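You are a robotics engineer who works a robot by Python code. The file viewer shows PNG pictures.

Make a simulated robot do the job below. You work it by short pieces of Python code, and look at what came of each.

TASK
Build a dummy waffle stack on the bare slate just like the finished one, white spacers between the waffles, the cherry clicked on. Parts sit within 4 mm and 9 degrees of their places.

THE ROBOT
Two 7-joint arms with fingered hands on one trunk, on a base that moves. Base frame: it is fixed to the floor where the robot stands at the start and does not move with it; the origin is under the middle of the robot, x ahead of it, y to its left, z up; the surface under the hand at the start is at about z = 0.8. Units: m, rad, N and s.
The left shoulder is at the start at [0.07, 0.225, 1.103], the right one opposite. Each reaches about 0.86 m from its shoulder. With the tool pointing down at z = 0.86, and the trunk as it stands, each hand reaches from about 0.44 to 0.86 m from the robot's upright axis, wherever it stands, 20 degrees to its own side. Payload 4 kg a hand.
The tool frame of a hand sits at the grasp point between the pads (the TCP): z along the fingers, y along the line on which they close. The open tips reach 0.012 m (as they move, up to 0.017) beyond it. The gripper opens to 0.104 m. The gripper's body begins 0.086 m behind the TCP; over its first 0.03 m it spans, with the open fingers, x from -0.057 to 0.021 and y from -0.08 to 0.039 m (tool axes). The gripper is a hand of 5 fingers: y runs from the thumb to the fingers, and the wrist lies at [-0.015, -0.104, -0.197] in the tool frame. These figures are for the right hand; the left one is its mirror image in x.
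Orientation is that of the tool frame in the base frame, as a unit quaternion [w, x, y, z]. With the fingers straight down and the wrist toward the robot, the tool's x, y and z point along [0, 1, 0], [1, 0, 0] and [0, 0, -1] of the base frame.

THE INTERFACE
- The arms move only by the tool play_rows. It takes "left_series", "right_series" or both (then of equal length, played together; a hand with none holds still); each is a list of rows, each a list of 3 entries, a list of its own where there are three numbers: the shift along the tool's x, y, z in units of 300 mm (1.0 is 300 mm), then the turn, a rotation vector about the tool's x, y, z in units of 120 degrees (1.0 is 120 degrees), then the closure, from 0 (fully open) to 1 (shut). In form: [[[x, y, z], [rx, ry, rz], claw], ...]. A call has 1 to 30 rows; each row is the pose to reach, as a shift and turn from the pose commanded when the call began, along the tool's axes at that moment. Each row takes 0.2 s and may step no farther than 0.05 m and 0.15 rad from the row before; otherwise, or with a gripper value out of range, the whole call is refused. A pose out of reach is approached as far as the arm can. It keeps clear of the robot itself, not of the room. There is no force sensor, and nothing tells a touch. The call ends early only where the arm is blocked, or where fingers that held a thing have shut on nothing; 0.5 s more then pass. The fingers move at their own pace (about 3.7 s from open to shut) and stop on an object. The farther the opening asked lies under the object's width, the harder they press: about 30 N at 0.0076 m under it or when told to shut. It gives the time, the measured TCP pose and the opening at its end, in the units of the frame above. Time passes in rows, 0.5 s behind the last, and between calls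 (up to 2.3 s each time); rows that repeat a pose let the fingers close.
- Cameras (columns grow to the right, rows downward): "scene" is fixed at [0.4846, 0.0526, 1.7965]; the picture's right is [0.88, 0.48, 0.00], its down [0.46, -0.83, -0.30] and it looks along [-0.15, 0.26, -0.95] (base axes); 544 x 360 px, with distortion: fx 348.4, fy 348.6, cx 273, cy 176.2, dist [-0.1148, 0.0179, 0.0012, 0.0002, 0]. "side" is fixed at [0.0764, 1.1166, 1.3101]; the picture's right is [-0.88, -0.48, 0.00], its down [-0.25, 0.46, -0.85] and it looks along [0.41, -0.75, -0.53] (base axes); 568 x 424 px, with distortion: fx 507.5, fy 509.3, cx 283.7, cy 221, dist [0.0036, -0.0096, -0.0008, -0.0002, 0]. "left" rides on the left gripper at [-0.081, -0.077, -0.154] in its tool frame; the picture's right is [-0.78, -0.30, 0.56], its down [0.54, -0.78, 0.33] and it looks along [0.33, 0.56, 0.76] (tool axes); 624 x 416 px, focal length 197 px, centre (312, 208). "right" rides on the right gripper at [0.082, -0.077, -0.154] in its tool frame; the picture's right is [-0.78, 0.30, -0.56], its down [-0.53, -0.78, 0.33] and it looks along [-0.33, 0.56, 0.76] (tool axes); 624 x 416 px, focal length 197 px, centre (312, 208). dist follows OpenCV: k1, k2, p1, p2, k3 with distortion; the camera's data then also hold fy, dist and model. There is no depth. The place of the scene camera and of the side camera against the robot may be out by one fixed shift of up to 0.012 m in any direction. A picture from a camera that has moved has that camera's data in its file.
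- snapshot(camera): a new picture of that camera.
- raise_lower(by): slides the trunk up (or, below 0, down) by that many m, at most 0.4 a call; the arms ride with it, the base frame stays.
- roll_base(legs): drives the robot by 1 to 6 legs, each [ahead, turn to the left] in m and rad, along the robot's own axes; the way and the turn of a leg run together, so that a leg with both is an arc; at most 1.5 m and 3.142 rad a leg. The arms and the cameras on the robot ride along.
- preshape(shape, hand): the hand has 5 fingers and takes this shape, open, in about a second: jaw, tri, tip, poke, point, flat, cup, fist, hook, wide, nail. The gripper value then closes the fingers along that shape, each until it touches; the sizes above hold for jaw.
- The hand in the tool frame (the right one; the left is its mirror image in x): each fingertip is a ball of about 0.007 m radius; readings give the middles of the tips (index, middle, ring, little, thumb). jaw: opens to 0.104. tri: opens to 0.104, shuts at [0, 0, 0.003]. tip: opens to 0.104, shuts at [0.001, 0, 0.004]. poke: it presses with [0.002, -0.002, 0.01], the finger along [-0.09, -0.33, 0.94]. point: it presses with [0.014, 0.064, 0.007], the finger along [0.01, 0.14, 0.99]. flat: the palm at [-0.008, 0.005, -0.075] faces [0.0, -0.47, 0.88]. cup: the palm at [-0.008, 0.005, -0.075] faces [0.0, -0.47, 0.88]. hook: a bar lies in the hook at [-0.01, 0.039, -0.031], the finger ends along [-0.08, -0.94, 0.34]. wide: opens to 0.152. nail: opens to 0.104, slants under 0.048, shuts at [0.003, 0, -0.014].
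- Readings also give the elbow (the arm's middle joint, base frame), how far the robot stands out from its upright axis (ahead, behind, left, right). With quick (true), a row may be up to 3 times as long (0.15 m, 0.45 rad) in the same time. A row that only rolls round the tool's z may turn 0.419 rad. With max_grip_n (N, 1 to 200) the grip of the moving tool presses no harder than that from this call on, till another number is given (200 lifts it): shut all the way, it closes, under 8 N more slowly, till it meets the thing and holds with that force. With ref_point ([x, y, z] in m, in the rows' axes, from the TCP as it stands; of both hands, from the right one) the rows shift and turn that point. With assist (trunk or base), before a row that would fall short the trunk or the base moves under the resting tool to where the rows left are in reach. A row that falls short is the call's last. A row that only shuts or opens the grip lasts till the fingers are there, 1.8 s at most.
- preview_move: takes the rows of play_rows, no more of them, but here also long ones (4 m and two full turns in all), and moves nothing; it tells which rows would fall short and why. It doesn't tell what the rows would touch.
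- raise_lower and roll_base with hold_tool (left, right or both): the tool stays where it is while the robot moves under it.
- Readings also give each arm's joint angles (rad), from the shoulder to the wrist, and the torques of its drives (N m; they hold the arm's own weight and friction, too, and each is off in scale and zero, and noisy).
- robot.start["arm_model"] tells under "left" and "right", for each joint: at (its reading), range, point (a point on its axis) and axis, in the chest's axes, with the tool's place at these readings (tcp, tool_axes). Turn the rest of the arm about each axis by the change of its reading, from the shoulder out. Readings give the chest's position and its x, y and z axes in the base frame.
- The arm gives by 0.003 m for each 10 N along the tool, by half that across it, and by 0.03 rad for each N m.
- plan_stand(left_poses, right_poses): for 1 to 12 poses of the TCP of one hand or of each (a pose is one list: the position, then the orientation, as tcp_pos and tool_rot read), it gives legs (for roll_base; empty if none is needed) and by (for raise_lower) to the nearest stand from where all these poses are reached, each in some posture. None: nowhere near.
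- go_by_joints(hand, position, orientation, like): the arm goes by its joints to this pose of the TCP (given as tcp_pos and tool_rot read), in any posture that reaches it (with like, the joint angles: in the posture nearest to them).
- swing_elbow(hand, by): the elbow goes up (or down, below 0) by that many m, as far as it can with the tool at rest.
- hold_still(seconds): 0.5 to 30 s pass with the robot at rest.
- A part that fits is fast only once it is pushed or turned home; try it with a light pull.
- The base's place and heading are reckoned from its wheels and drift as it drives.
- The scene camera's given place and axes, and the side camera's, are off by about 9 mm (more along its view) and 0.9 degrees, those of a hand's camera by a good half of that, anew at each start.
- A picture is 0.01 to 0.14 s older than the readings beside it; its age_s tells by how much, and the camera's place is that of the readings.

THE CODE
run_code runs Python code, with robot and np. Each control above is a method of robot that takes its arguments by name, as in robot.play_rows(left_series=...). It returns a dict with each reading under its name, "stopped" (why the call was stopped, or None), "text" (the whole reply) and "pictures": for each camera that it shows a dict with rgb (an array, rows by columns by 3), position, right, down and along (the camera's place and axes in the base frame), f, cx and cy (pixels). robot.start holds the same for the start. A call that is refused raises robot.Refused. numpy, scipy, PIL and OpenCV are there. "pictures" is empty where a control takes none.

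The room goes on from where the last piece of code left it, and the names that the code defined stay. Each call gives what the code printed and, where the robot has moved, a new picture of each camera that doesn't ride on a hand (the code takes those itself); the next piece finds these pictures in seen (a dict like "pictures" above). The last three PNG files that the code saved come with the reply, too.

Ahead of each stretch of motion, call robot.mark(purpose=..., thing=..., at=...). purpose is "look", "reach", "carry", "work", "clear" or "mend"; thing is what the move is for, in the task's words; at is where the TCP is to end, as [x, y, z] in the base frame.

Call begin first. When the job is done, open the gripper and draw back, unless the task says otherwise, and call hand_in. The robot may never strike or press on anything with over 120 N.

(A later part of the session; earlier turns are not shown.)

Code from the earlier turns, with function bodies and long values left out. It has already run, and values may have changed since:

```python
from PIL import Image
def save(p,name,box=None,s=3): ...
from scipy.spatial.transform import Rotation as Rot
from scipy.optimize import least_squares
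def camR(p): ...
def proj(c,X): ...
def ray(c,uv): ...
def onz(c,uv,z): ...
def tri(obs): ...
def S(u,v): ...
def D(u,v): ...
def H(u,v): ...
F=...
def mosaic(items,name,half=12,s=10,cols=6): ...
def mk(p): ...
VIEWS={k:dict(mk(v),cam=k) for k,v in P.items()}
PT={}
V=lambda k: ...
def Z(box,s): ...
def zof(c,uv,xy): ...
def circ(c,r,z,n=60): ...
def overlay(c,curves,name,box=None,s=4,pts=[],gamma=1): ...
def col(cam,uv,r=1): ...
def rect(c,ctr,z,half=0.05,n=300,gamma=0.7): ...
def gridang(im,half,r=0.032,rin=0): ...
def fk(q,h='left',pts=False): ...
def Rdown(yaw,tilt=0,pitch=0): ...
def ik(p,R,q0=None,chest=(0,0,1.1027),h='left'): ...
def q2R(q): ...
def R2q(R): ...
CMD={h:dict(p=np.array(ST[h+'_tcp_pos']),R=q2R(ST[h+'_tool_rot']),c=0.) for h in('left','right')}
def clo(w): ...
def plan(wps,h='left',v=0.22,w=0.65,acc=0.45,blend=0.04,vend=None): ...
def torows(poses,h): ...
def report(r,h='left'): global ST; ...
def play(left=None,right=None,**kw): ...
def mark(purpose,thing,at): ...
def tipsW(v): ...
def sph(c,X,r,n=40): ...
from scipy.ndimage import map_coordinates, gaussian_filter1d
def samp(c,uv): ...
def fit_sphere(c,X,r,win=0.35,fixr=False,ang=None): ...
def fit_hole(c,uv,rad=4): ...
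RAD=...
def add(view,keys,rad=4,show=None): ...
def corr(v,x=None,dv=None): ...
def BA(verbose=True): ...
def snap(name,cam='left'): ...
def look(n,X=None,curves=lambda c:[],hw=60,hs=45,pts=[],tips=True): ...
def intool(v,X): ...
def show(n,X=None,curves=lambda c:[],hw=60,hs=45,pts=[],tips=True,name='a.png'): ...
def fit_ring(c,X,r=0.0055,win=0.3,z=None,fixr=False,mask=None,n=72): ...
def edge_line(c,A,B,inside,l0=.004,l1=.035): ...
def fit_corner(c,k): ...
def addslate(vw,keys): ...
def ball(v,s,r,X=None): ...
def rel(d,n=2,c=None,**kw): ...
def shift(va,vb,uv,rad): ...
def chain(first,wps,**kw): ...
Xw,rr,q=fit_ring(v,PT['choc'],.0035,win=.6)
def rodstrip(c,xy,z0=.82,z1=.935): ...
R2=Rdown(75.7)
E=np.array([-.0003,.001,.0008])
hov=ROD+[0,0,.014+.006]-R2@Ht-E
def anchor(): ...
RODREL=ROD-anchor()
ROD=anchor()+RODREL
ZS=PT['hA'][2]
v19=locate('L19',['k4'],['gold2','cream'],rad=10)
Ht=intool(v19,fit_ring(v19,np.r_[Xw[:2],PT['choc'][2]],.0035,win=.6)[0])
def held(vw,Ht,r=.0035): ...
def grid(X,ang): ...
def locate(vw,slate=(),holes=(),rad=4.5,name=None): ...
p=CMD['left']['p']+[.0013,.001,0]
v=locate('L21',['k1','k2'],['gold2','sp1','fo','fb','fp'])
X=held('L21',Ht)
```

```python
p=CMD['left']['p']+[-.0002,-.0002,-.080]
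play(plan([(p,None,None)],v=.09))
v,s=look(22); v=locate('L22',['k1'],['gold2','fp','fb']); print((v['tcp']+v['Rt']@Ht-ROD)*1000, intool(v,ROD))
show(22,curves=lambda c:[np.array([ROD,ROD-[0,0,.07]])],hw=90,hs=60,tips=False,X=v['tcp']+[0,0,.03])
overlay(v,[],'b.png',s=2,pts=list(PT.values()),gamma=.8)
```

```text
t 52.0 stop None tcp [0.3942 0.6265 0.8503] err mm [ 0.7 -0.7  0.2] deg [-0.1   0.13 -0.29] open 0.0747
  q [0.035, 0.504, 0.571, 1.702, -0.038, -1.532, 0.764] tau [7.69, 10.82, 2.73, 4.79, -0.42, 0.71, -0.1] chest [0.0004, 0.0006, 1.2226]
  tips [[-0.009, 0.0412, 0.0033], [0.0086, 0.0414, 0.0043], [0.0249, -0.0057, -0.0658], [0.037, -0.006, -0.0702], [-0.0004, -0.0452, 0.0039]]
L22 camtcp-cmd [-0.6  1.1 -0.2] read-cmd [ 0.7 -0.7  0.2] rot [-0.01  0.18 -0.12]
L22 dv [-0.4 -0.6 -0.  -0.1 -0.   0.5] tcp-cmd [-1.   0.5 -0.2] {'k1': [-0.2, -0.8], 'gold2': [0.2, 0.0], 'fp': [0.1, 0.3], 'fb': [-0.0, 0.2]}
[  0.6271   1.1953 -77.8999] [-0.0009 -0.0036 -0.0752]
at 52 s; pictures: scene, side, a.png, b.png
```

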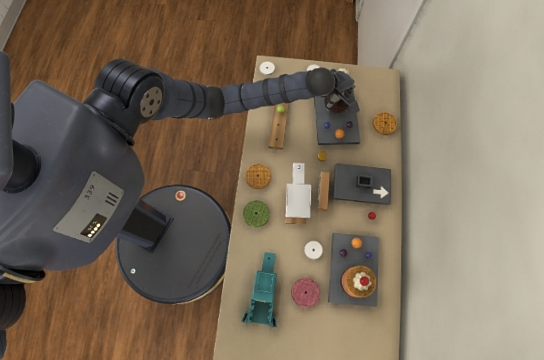

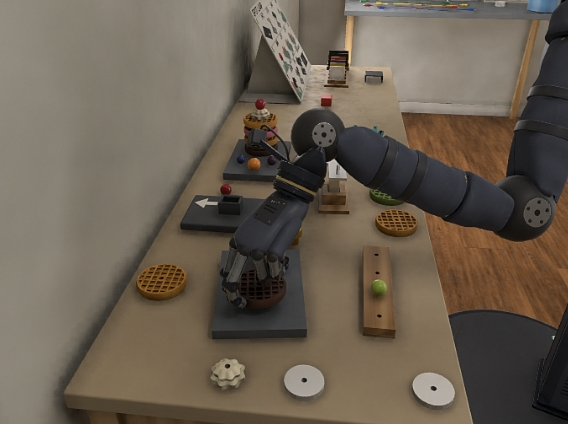

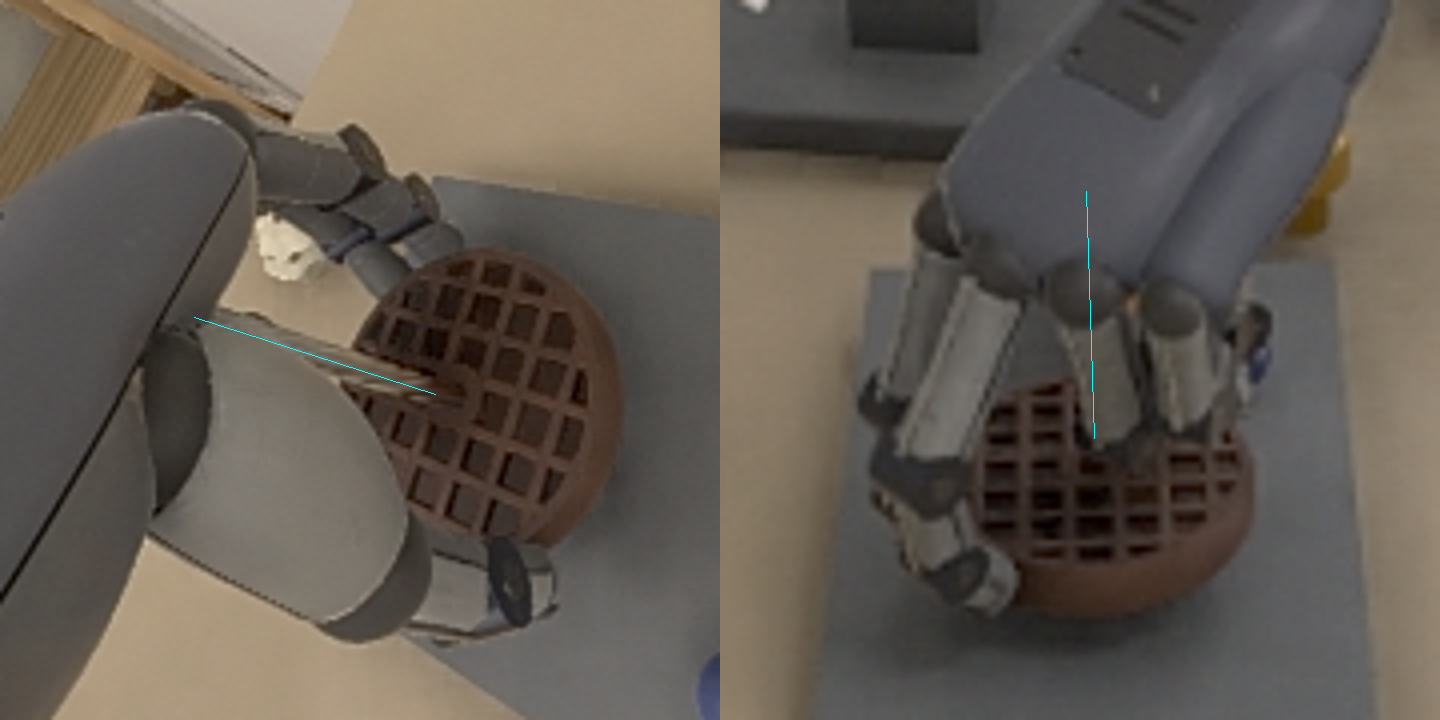

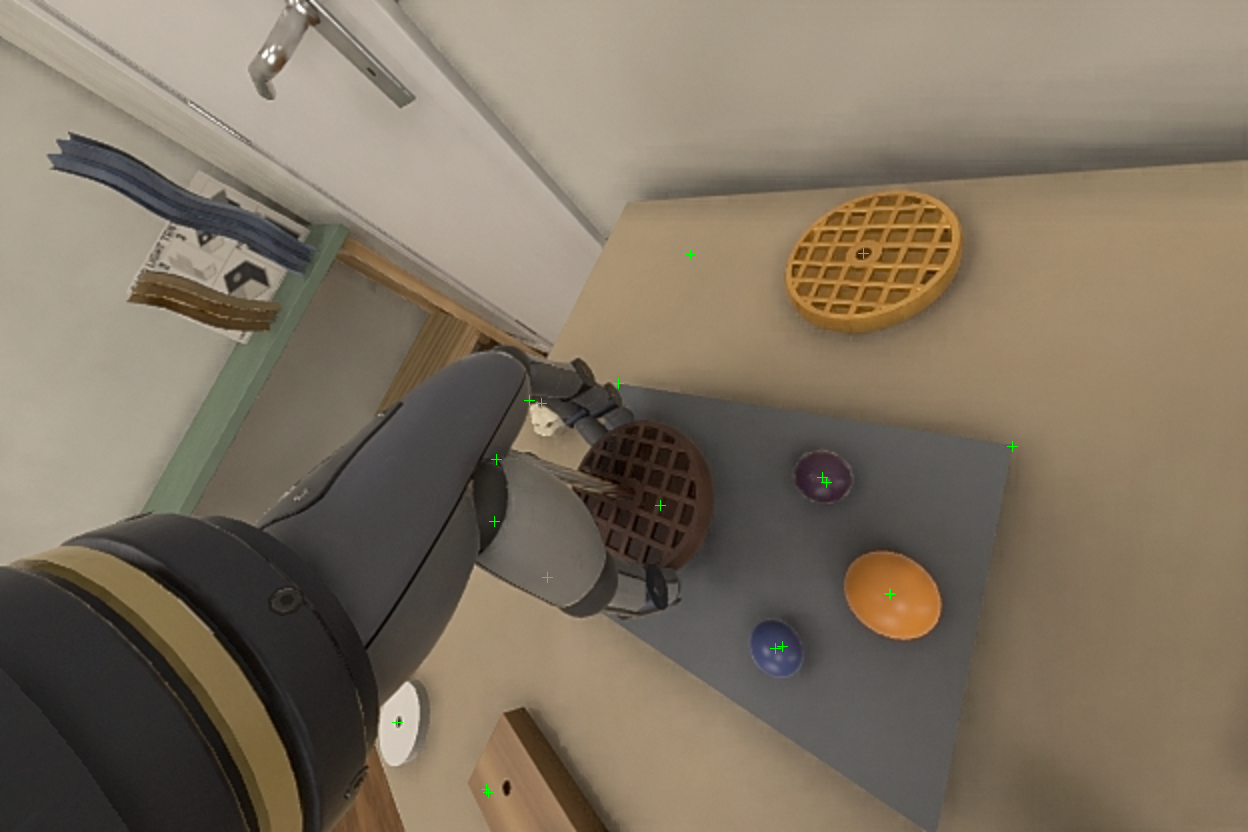

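```python
p=CMD['left']['p']
mark('clear','chocolate waffle',p)
play([(p,R2,clo(.086))])
R=Rdown(66); g=np.r_[PT['sp2'][:2],0.8135]-R@np.array([-.0013,-.002,0])-np.array([-.001,0,.0008])
mark('reach','white spacer',g)
play(plan([(p+[0,0,.075],None,None),(p+[-.07,.03,.075],None,clo(.08)),(g+[0,0,.06],R,clo(.068)),(g,None,None)],blend=[.035,.03,.03]))
v,s=look(23,curves=lambda c:[circ(PT['sp2'],.025,PT['sp2'][2])],hw=60,hs=60)
overlay(v,[],'b.png',s=2,pts=list(PT.values()),gamma=.8)
```

```text
t 53.3 stop None tcp [0.3944 0.6264 0.8508] err mm [ 0.9 -0.8  0.7] deg [-0.1   0.13 -0.29] open 0.0867
  q [0.035, 0.504, 0.571, 1.702, -0.038, -1.534, 0.764] tau [7.12, 11.3, 2.93, 4.83, -0.35, 0.59, -0.16] chest [0.0004, 0.0006, 1.2226]
  tips [[-0.0082, 0.0503, 0.0036], [0.0086, 0.0499, 0.0046], [0.0246, -0.0065, -0.059], [0.036, -0.0082, -0.0638], [-0.0001, -0.0514, 0.0024]]
t 55.6 stop None tcp [0.2714 0.7169 0.8139] err mm [-2.5 -0.5  1.2] deg [-0.2   0.16 -0.01] open 0.0683
  q [-0.223, 0.499, 0.962, 1.583, 0.286, -1.23, 0.326] tau [2.9, 12.13, 3.16, 4.92, -0.07, 0.84, -0.11] chest [0.0003, 0.0007, 1.2228]
  tips [[-0.009, 0.0407, 0.0039], [0.0091, 0.0404, 0.0039], [0.0253, -0.007, -0.0552], [0.0357, -0.0082, -0.062], [-0.0002, -0.0411, 0.0033]]
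L23 camtcp-cmd [-3.3 -0.8  1.9] read-cmd [-2.5 -0.5  1.2] rot [-0.22  0.06  0.15]
at 56 s; pictures: scene, side, a.png, b.png
```

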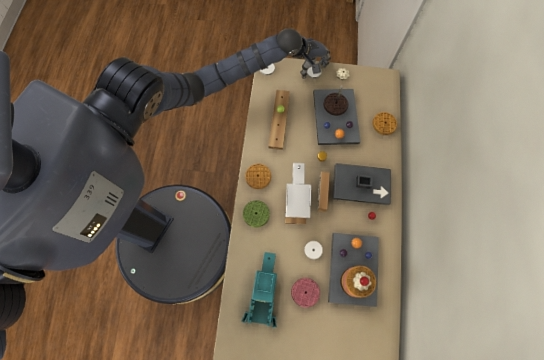

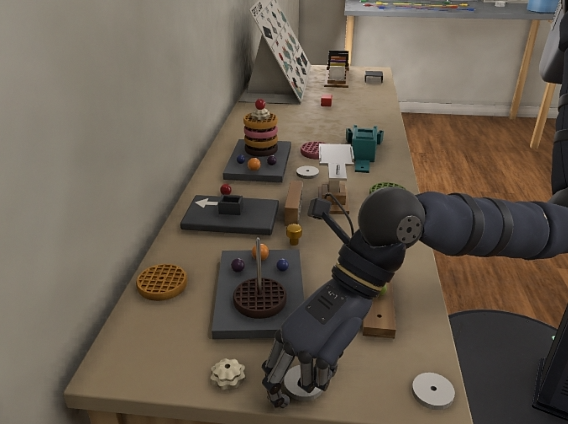

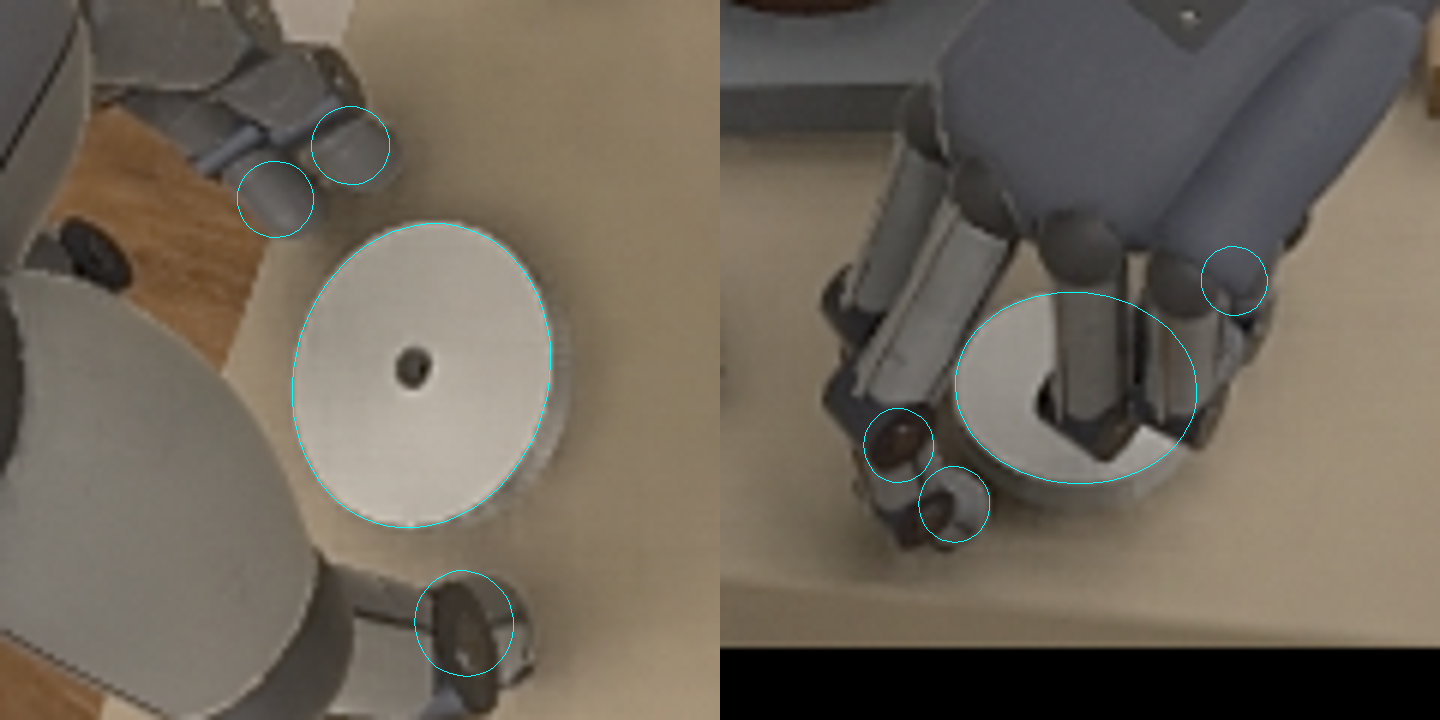

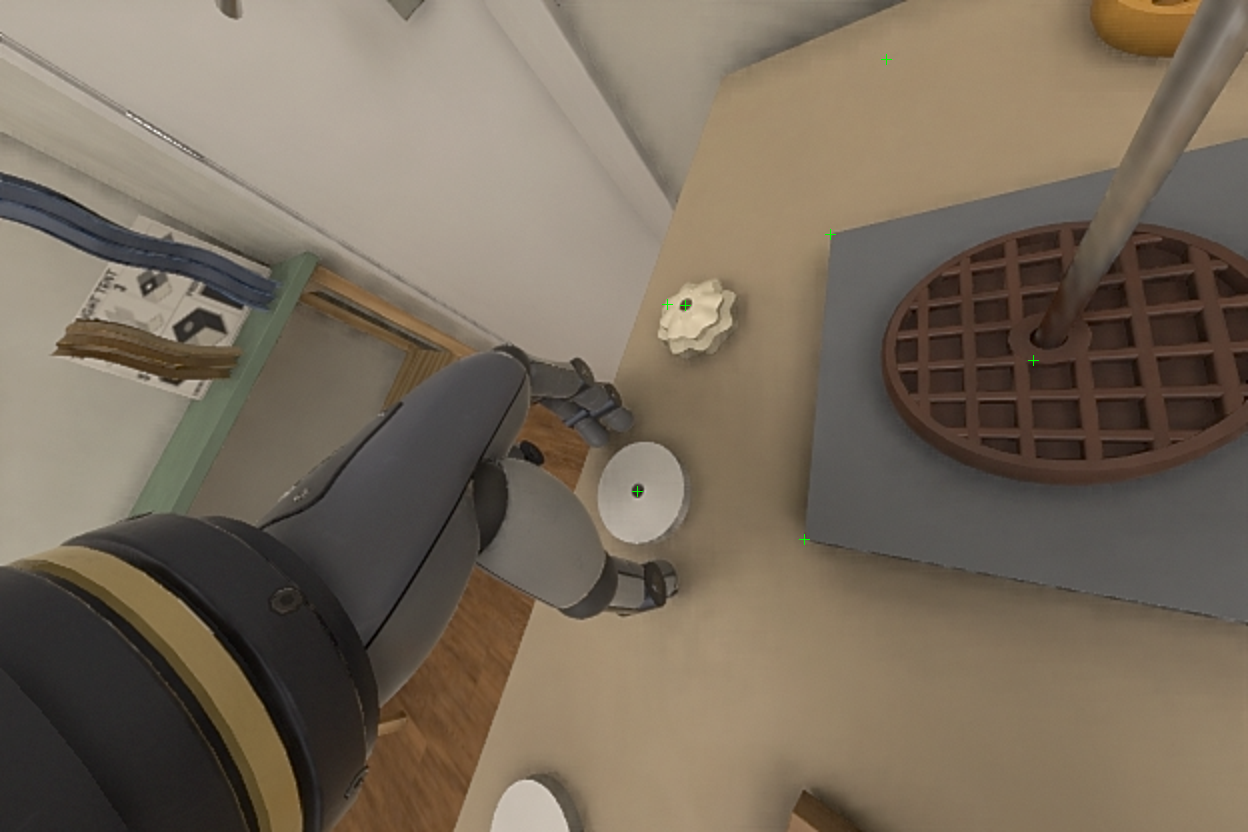

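```python
def slatemove(a_,b_,keys=('k1','k2','k4','fb','fp')):
    print('slate shift px',{k:shift(a_,b_,proj(V(a_),PT[k])[0],6).round(2).tolist() for k in keys},'ref',shift(a_,b_,np.array([294,232.]),8).round(2))
slatemove('S18','S23'); slatemove('S18','S22'); slatemove('S18','S21'); slatemove('S1','S18',('k1','k2','k4'))
v=locate('L23',[],['sp2','cream']); print(v['tcp'],intool(v,PT['sp2']),[onz(v,fit_corner(v,k),PT[k][2])-PT[k] for k in ['k3','k4']])
```

```text
slate shift px {'k1': [0.16, 0.08], 'k2': [-0.03, -0.23], 'k4': [0.03, -0.12], 'fb': [-0.01, 0.02], 'fp': [-0.03, -0.03]} ref [-0.02  0.02]
slate shift px {'k1': [0.13, 0.06], 'k2': [-0.04, -0.13], 'k4': [0.2, -0.14], 'fb': [1.0, 9.98], 'fp': [0.88, -2.05]} ref [0.14 0.18]
slate shift px {'k1': [-5.95, 11.96], 'k2': [0.02, -0.13], 'k4': [0.24, -0.15], 'fb': [-0.01, 0.02], 'fp': [0.11, -0.08]} ref [-0.02 -0.  ]
slate shift px {'k1': [-0.22, -0.12], 'k2': [0.08, 0.16], 'k4': [-0.01, 0.08]} ref [-0.   -0.03]
L23 dv [-0.3  0.2 -0.4 -0.  -0.   0.1] tcp-cmd [-3.6 -0.6  1.5] {'sp2': [0.0, -0.0], 'cream': [-0.0, 0.0]}
[0.2703 0.7168 0.8142] [-0.0034 -0.0004  0.009 ] [array([-0.0001,  0.0002,  0.    ]), array([-0.0003,  0.0003,  0.    ])]
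at 56 s; pictures: none, as the robot has not moved
```

```python
p=CMD['left']['p']+R@np.array([-.0018,.0014,.0024])
mark('reach','white spacer',p)
play([(p,R,clo(.063)),(p,R,clo(.034))],max_grip_n=8)
v,s=look(24); v=locate('L24',['k3','k4'],['cream'])
Xw,rr,q=fit_ring(v,PT['sp2'],.025,win=.15); print(Xw,rr,q,intool(v,Xw),fit_ring(v,Xw,.0035,win=.5)); Ht=intool(v,Xw)
show(24,curves=lambda c:[circ(Xw,.025,Xw[2]),circ(Xw,.0035,Xw[2])],hw=45,hs=45,tips=False)
```

```text
t 57.0 stop None tcp [0.2752 0.7186 0.812 ] err mm [-0.9  0.6  1.7] deg [-0.2   0.16  0.1 ] open 0.042
  q [-0.216, 0.504, 0.956, 1.571, 0.283, -1.223, 0.328] tau [2.58, 12.97, 3.37, 4.74, 0.09, 0.56, -0.17] chest [0.0003, 0.0005, 1.2228]
  tips [[-0.0074, 0.0276, 0.0041], [0.0093, 0.0277, 0.0042], [0.0245, -0.0071, -0.0602], [0.0359, -0.0062, -0.0652], [0.0004, -0.0298, 0.0025]]
L24 camtcp-cmd [-3.2  0.5  1.8] read-cmd [-0.9  0.6  1.7] rot [-0.31  0.1   0.19]
L24 dv [ 0.4 -0.9  0.7  0.  -0.2  0.3] tcp-cmd [-2.8 -0.4  2.5] {'k3': [0.1, 0.1], 'k4': [-0.2, -0.1], 'cream': [0.1, -0.0]}
[0.2745 0.717  0.8052] 0.02508141732695689 0.7388059701492536 [-0.0013 -0.0001  0.0076] (array([0.2745, 0.717 , 0.8052]), np.float64(0.003563441631324183), 1.0)
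at 57 s; pictures: scene, side, a.png
```

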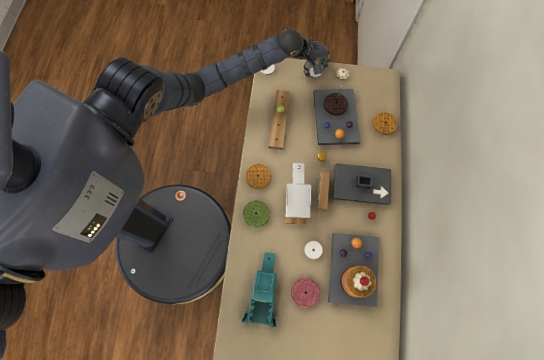

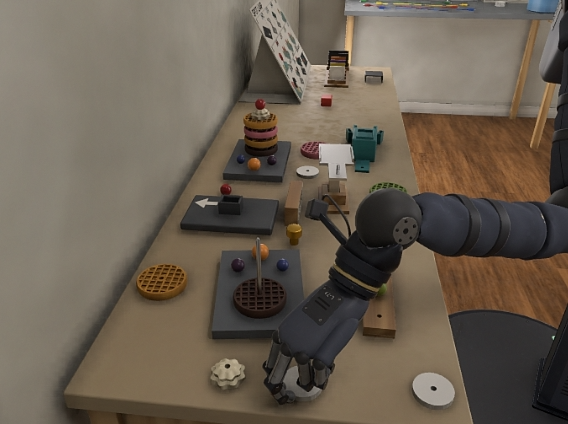

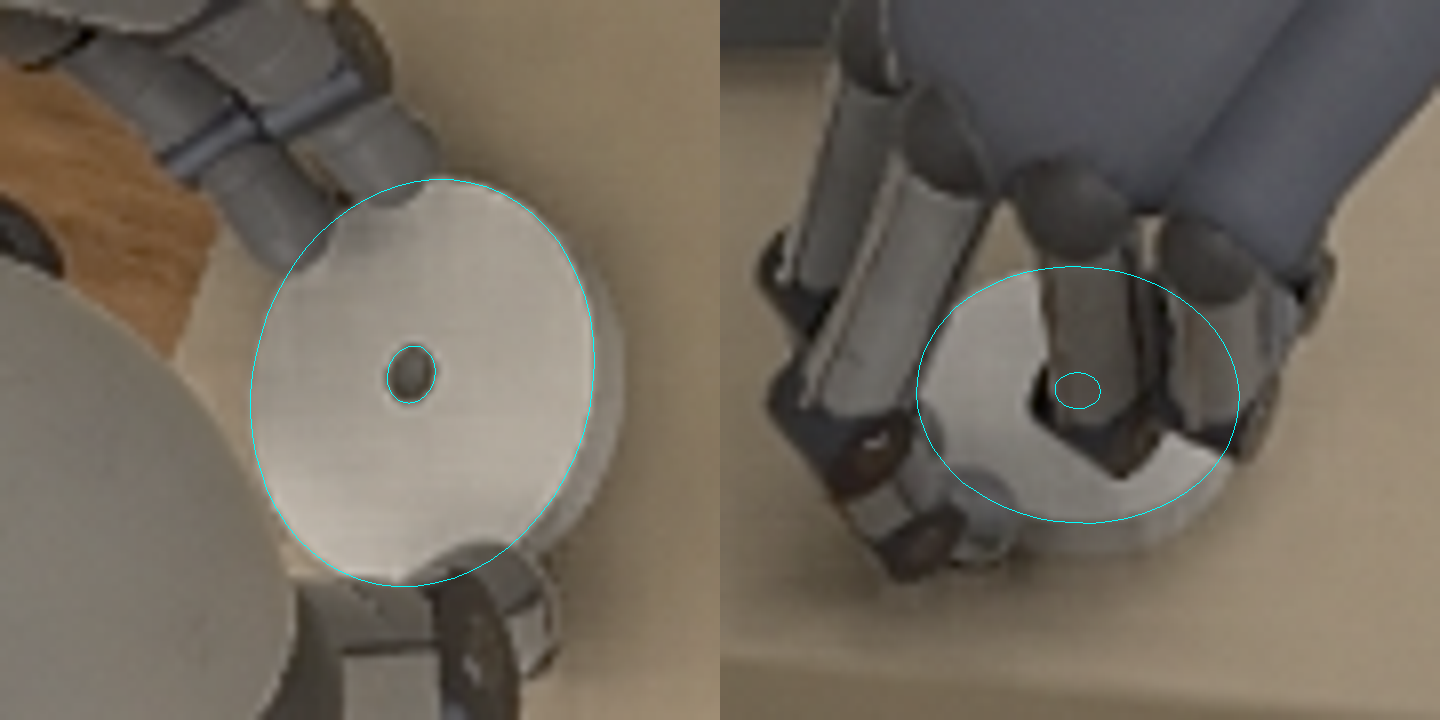

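```python
mark('carry','white spacer',np.r_[ROD[:2],.848])
cl=CMD['left']['c']; play([(p+[0,0,z],R,cl) for z in (.004,.012)])
v,s=look(25); v=locate('L25',['k3','k4'],['cream'])
X=v['tcp']+v['Rt']@Ht; print(fit_ring(v,X,.025,win=.15),fit_ring(v,X,.0035,win=.5),X)
show(25,curves=lambda c:[circ(X,.025,X[2]),circ(X,.0035,X[2])],hw=45,hs=45,tips=False)
```

```text
t 57.9 stop None tcp [0.2748 0.7176 0.8223] err mm [-1.3 -0.4  0. ] deg [-0.2   0.16  0.1 ] open 0.0351
  q [-0.216, 0.511, 0.962, 1.595, 0.288, -1.255, 0.332] tau [2.5, 13.39, 3.8, 5.03, 0.03, 0.69, -0.12] chest [0.0004, 0.0008, 1.2228]
  tips [[-0.0084, 0.0239, 0.0045], [0.0081, 0.0245, 0.0028], [0.025, -0.0066, -0.0647], [0.0367, -0.0059, -0.0703], [0.0006, -0.0246, 0.0029]]
L25 camtcp-cmd [-2.3 -0.2  0.7] read-cmd [-1.3 -0.4  0. ] rot [-0.3   0.02  0.15]
L25 dv [-0.  -0.8 -0.3 -0.   0.1 -0.4] tcp-cmd [-2.3 -1.   0.3] {'k3': [-0.1, -0.0], 'k4': [0.1, 0.0], 'cream': [0.0, 0.0]}
(array([0.274 , 0.7114, 0.815 ]), np.float64(0.025151045527836105), 0.3820662768031189) (array([0.2754, 0.7173, 0.815 ]), np.float64(0.0031089518029988423), 0.5872685185185185) [0.275  0.7164 0.815 ]
at 58 s; pictures: scene, side, a.png
```

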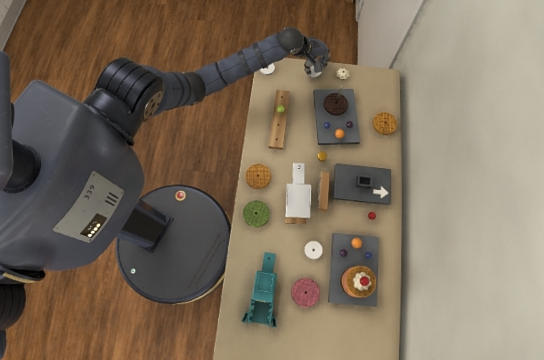

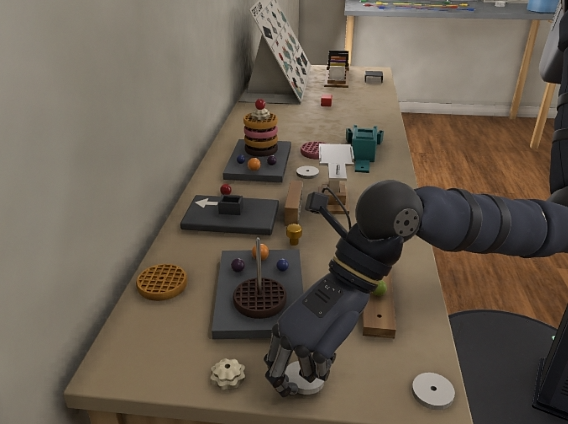

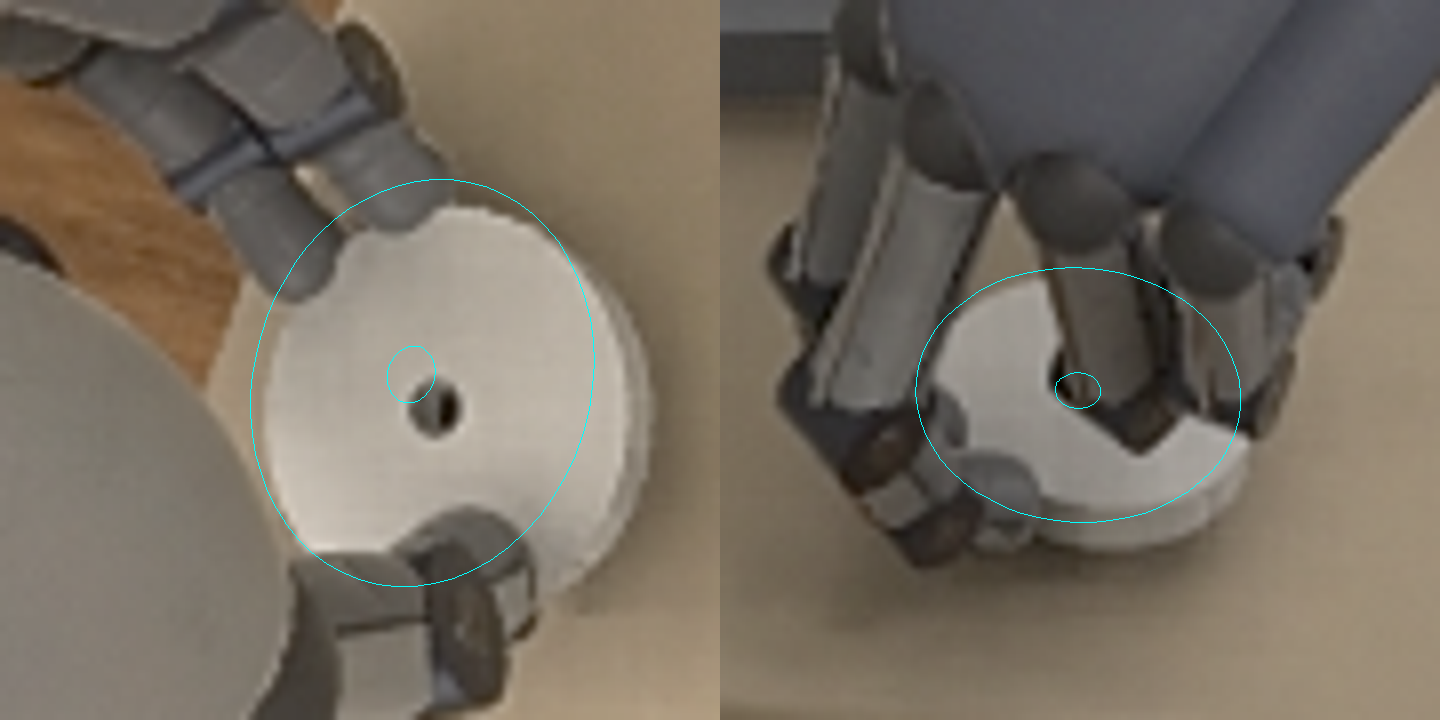

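```python
v,s=look(26); v=locate('L26',['k3','k4'],['cream'])
X=onz(v,fit_hole(v,proj(v,PT['sp2'])[0]+[0,2],7),PT['sp2'][2]); print(X,fit_ring(v,X,.025,win=.15))
show(26,curves=lambda c:[circ(X,.025,X[2]),circ(X,.0035,X[2])],hw=45,hs=45,tips=False)
c=V('L23'); im1=overlay(c,[circ(PT['sp2'],.025,.7975)],None,(318,228,354,278),14,gamma=1.3)
c=V('L10'); im2=overlay(c,[circ(PT['sp1'],.025,.7975),circ(PT['sp1'],.025,PT['sp1'][2])],None,(255,320,291,370),14,gamma=1.3)
c=V('S18'); im3=overlay(c,[circ(PT['sp2'],.025,.7975),circ(PT['sp2'],.025,PT['sp1'][2])],None,(290,360,326,410),14,gamma=1)
Image.fromarray(np.hstack([np.array(i) for i in (im1,im2,im3)])).save('b.png')
```

```text
L26 camtcp-cmd [-2.3 -0.2  0.7] read-cmd [-1.3 -0.4  0. ] rot [-0.3   0.02  0.15]
L26 dv [-0.1 -0.8 -0.4  0.  -0.   0.2] tcp-cmd [-2.4 -1.   0.3] {'k3': [0.1, 0.1], 'k4': [-0.2, 0.0], 'cream': [0.1, -0.1]}
[0.2714 0.7163 0.8052] (array([0.2711, 0.7161, 0.8052]), np.float64(0.02673078527820199), 0.382996632996633)
at 58 s; pictures: a.png, b.png
```

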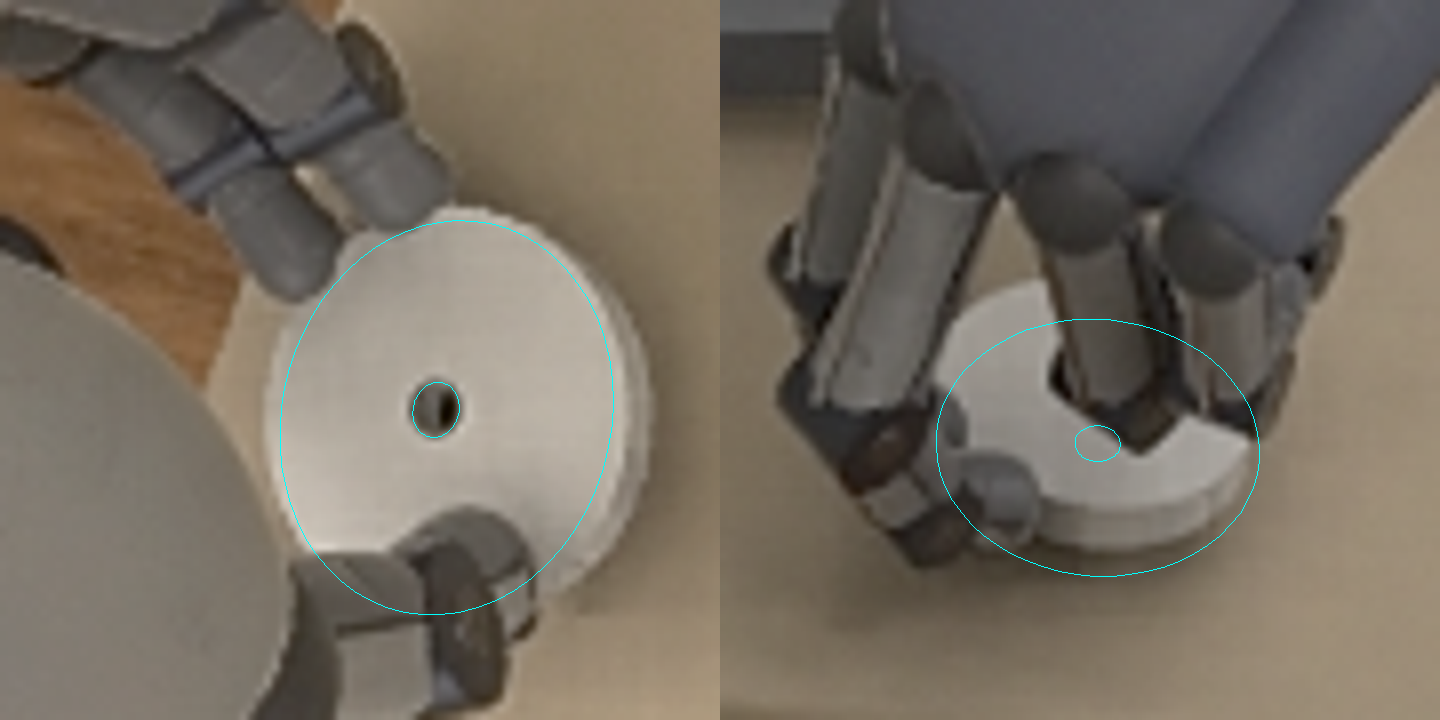

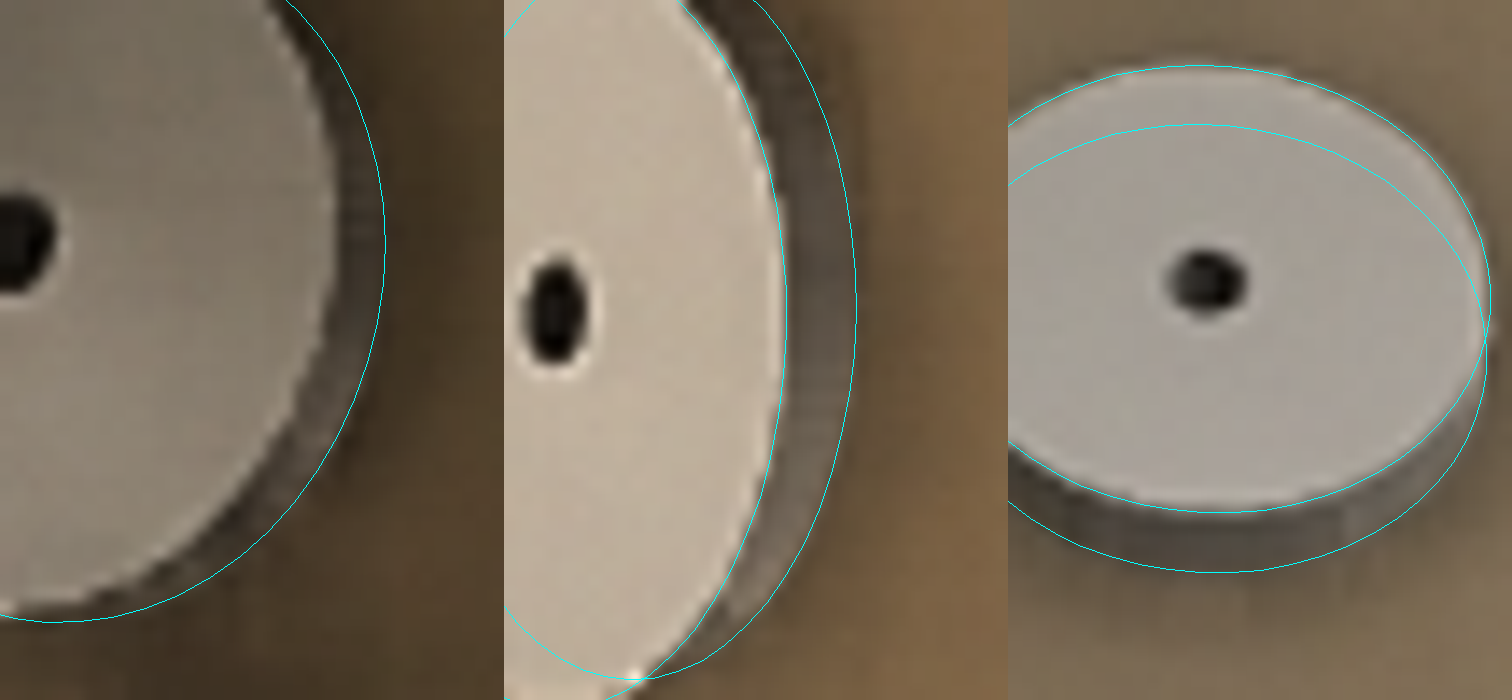

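```python
def fit_disc(views,X,r,nrm=(0,0),win=.15,skip=None):
    """3D centre and tilt of a bright disc's top edge, from several views"""
    x=np.r_[X,nrm]; t=np.linspace(0,2*np.pi,90,endpoint=False)
    for w in (win,win*.6,win*.4):
        M=Rot.from_rotvec([x[3],x[4],0]).as_matrix(); E=[]
        for c in views:
            rs=r*np.linspace(1-w,1+w,41); Pn=x[:3]+(np.cos(t)[:,None]*rs)[...,None]*M[:,0]+(np.sin(t)[:,None]*rs)[...,None]*M[:,1]
            uv=proj(c,Pn.reshape(-1,3)).reshape(len(t),41,2); I=samp(c,uv).mean(2); g=-gaussian_filter1d(np.gradient(I,axis=1),1.5,axis=1); j=g.argmax(1)
            ok=(j>0)&(j<40)&(I[:,0]>0.7*np.percentile(I[:,0],85)); E.append(ray(c,uv[np.arange(len(t)),j][ok]))
        def res(y):
            n=Rot.from_rotvec([y[3],y[4],0]).as_matrix()[:,2]; out=[]
            for c,d in zip(views,E):
                Q=c['t']+d*(((y[:3]-c['t'])@n)/(d@n))[:,None]; out.append((np.linalg.norm(Q-y[:3],axis=1)-r)*1000)
            return np.concatenate(out+[y[3:]*2])
        f=least_squares(res,x,loss='cauchy',f_scale=.3,x_scale=[.001]*3+[.02]*2); x=f.x
    print('disc',x[:3],'tilt',np.degrees(x[3:]).round(1),'q',np.mean(abs(f.fun)<.4).round(2),len(f.fun)); return x
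x=fit_disc([v,s],onz(v,proj(v,X)[0],.8125),.025,win=.2); print(intool(v,x[:3]))
p=CMD['left']['p'].copy(); dz=x[2]-PT['sp2'][2]; print(dz)
R1=Rdown(66,pitch=-.7)
q=np.r_[x[:2],0]-(R@np.array([-.0013,-.001,0]))-np.array([-.0026,-.0007,0]); q[2]=0.8095
mark('mend','white spacer',q)
pd=p-[0,0,dz-.0005]
play([(pd,R,cl),(pd,R,clo(.058)),(q+[0,0,.002],R1,clo(.058)),(q,R1,clo(.058))],max_grip_n=4)
v,s=look(27); v=locate('L27',['k3','k4'],['cream']); print(v['tcp'])
x=fit_disc([v,s],np.r_[x[:2],PT['sp2'][2]],.025,win=.2); X=x[:3]; print(intool(v,X))
show(27,curves=lambda c:[circ(X,.025,X[2]),circ(X,.0035,X[2])],hw=45,hs=45,tips=False)
```

```text
disc [0.2736 0.7123 0.8125] tilt [ 7.2 -1.7] q 0.88 104
[-0.0017 -0.0043  0.0102]
0.007269825403041885
t 60.0 stop None tcp [0.275  0.7156 0.8169] err mm [-0.4  1.1  7.4] deg [-0.58  0.04 -0.01] open 0.0592
  q [-0.22, 0.496, 0.956, 1.592, 0.278, -1.23, 0.332] tau [1.5, 8.63, 1.95, 1.69, 0.17, 0.05, -0.25] chest [-0.0008, -0.0018, 1.2229]
  tips [[-0.0086, 0.0361, 0.004], [0.0088, 0.0365, 0.004], [0.0246, -0.0064, -0.0561], [0.0359, -0.0083, -0.0623], [-0.0006, -0.0382, 0.0017]]
L27 camtcp-cmd [-1.8  0.2  6.4] read-cmd [-0.4  1.1  7.4] rot [-0.46  0.18  0.05]
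L27 dv [-0.1 -0.7  0.7 -0.  -0.1  0. ] tcp-cmd [-1.9 -0.5  7.2] {'k3': [0.0, -0.0], 'k4': [0.1, -0.1], 'cream': [-0.2, 0.2]}
[0.2735 0.714  0.8167]
disc [0.2743 0.7108 0.8014] tilt [-7.2  5.3] q 0.39 83
[-0.0021 -0.0026  0.0153]
at 60 s; pictures: scene, side, a.png
```

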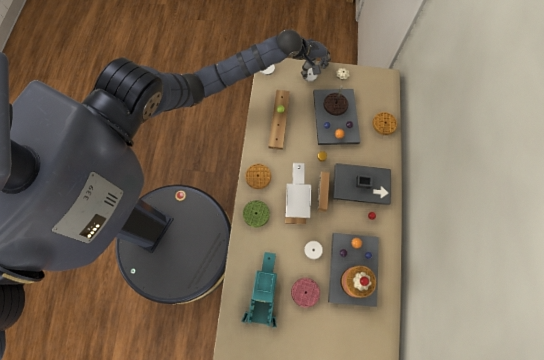

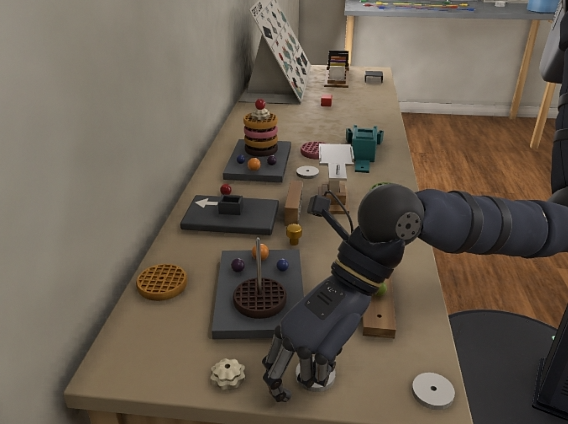

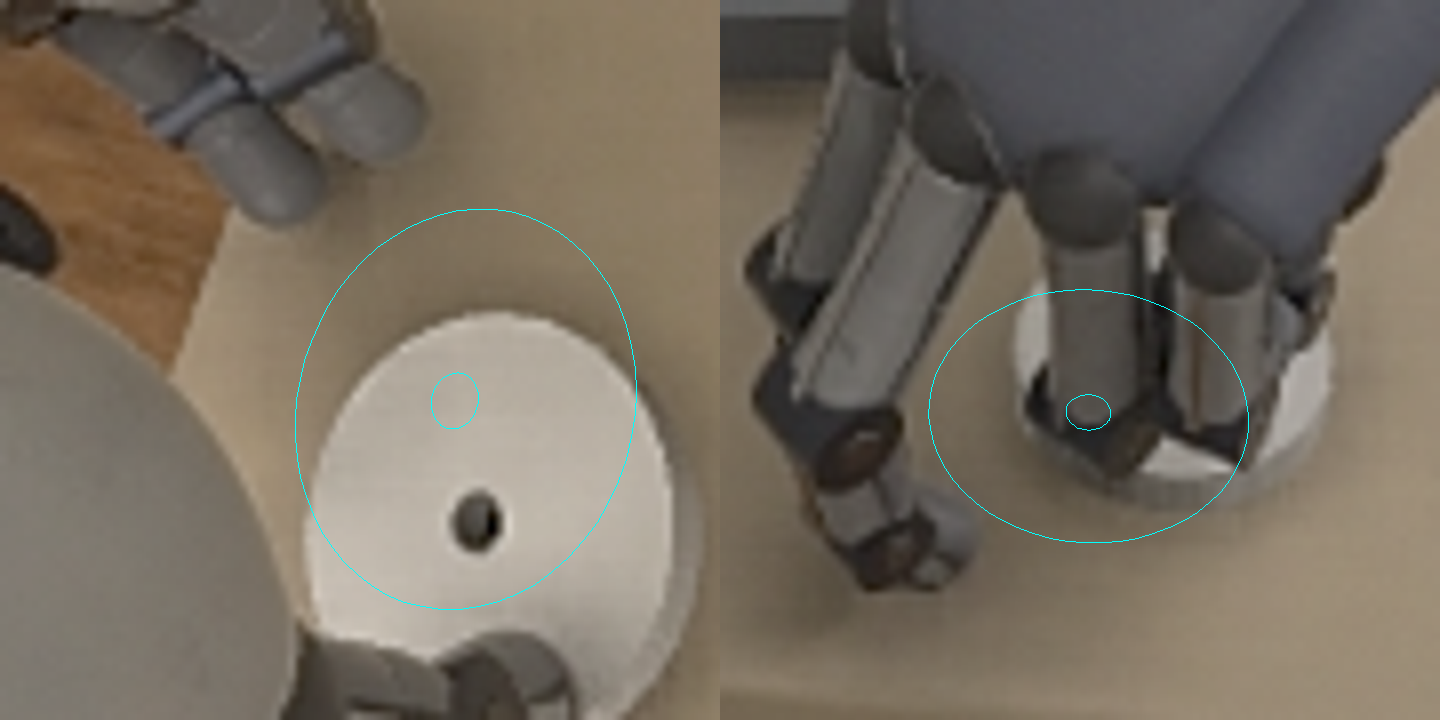

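```python
u0=proj(v,v['tcp'])[0].round()-45
X=onz(v,fit_hole(v,u0+np.array([477,521])/8-.5,7),PT['sp2'][2]); print(X,fit_ring(v,X,.025,win=.15))
p=CMD['left']['p'].copy()
q=np.r_[X[:2],0]-(R@np.array([-.0013,-.001,0]))-np.array([-.0026,-.0007,0]); q[2]=0.8105
mark('mend','white spacer',q)
play([(p+[0,0,.008],R1,clo(.058)),(p+[0,0,.014],R1,clo(.058)),((p+q)/2+[0,0,.014],R1,clo(.062)),(q+[0,0,.012],R1,clo(.062)),(q+[0,0,.005],R1,clo(.062)),(q,R1,clo(.062))])
v,s=look(28); v=locate('L28',['k3','k4'],['cream']); print(v['tcp'])
X,rr,qq=fit_ring(v,X,.025,win=.15); print(X,rr,qq,intool(v,X))
show(28,curves=lambda c:[circ(X,.025,X[2]),circ(X,.0035,X[2])],hw=45,hs=45,tips=False)
```

```text
[0.2668 0.6959 0.8052] (array([0.2669, 0.6961, 0.8052]), np.float64(0.025081751760253512), 0.7111111111111111)
t 61.5 stop None tcp [0.2686 0.6994 0.8113] err mm [-0.   1.4  0.8] deg [ 0.12  0.01 -0.01] open 0.0636
  q [-0.248, 0.443, 0.96, 1.667, 0.257, -1.232, 0.346] tau [2.22, 11.93, 3.14, 4.62, 0.12, 0.65, -0.18] chest [-0.0003, -0.0004, 1.2232]
  tips [[-0.0095, 0.0372, 0.0035], [0.0093, 0.0381, 0.0044], [0.0249, -0.007, -0.0547], [0.0365, -0.0094, -0.0616], [-0.0001, -0.0387, 0.0031]]
L28 camtcp-cmd [-1.6  1.1  2.4] read-cmd [-0.   1.4  0.8] rot [0.18 0.05 0.07]
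L28 dv [ 0.3 -0.7 -0.6  0.1 -0.1  0.7] tcp-cmd [-1.3  0.4  1.8] {'k3': [0.2, -0.0], 'k4': [-0.1, -0.0], 'cream': [-0.1, 0.0]}
[0.2673 0.6984 0.8123]
[0.2685 0.6977 0.8052] 0.02497421776746171 1.0 [-0.0014 -0.0003  0.0071]
at 62 s; pictures: scene, side, a.png
```

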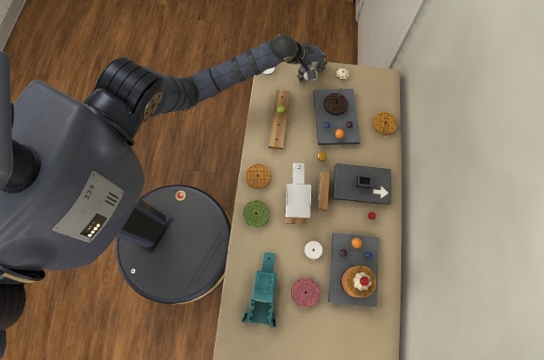

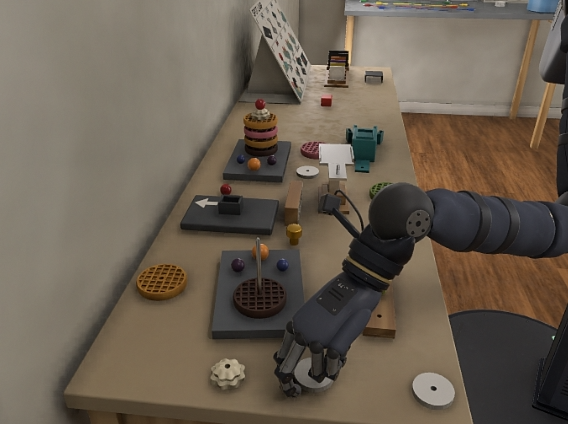

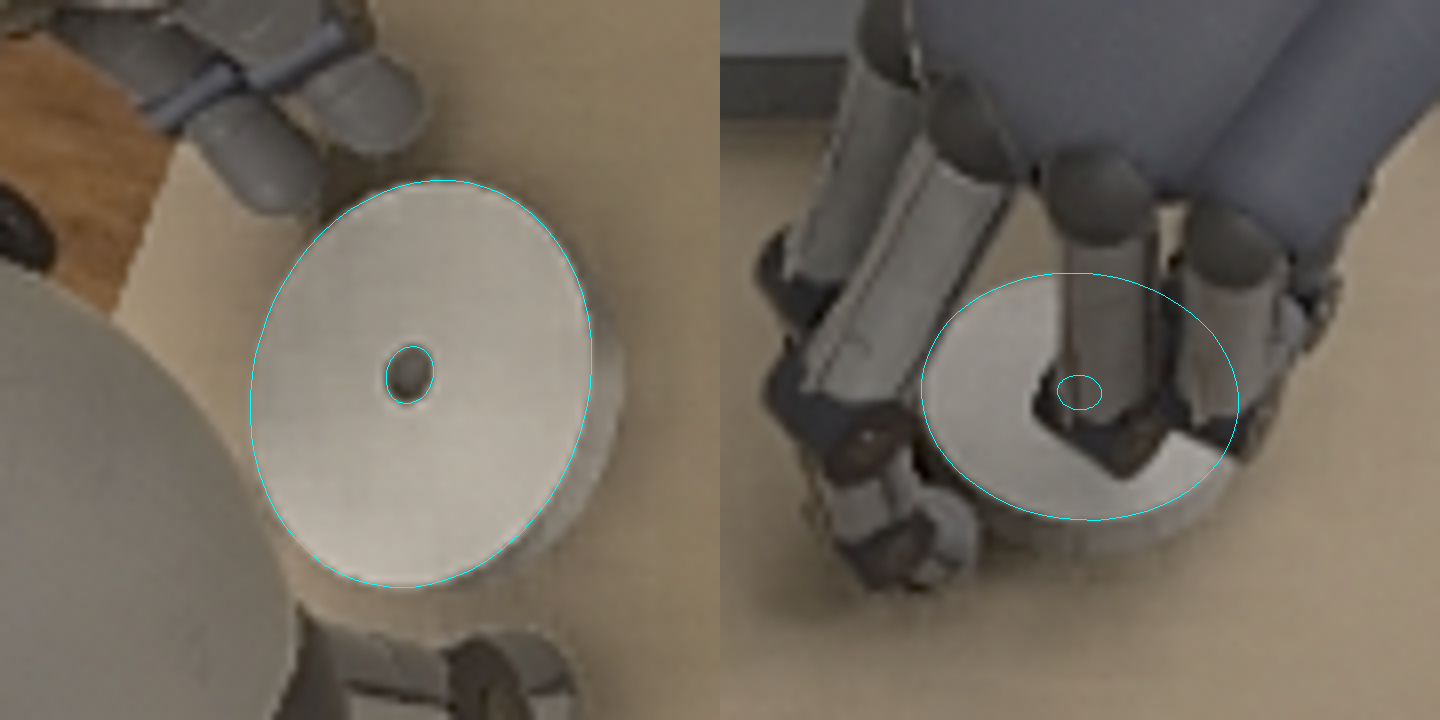

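```python
p=CMD['left']['p']-[0,0,.001]
play([(p,R1,clo(.058)),(p,R1,clo(.044))],max_grip_n=4)
v,s=look(29); v=locate('L29',['k3','k4'],['cream']); print(v['tcp'])
X,rr,qq=fit_ring(v,X,.025,win=.15); print(X,rr,qq,intool(v,X)); Ht=intool(v,X)
show(29,curves=lambda c:[circ(X,.025,X[2]),circ(X,.0035,X[2])],hw=45,hs=45,tips=False)
```

```text
t 63.4 stop None tcp [0.2681 0.6975 0.813 ] err mm [-0.5 -0.5  3.5] deg [-0.1   0.05 -0.01] open 0.043
  q [-0.248, 0.443, 0.96, 1.665, 0.258, -1.234, 0.346] tau [1.71, 11.1, 2.56, 3.74, 0.04, 0.69, -0.14] chest [-0.0007, -0.0006, 1.2224]
  tips [[-0.009, 0.0277, 0.004], [0.009, 0.0277, 0.004], [0.0249, -0.0057, -0.0619], [0.0363, -0.0077, -0.0688], [-0.0008, -0.0316, 0.003]]
L29 camtcp-cmd [-1.1 -0.2  2.8] read-cmd [-0.5 -0.5  3.5] rot [-0.02 -0.07  0.09]
L29 dv [-0.3 -0.5 -0.2  0.1 -0.1  0.5] tcp-cmd [-1.3 -0.7  2.6] {'k3': [0.1, -0.0], 'k4': [-0.1, -0.0], 'cream': [-0.1, 0.0]}
[0.2673 0.6974 0.8121]
[0.2681 0.695  0.8052] 0.024883865340844954 0.7392857142857143 [-0.0016 -0.0019  0.0069]
at 63 s; pictures: scene, side, a.png
```

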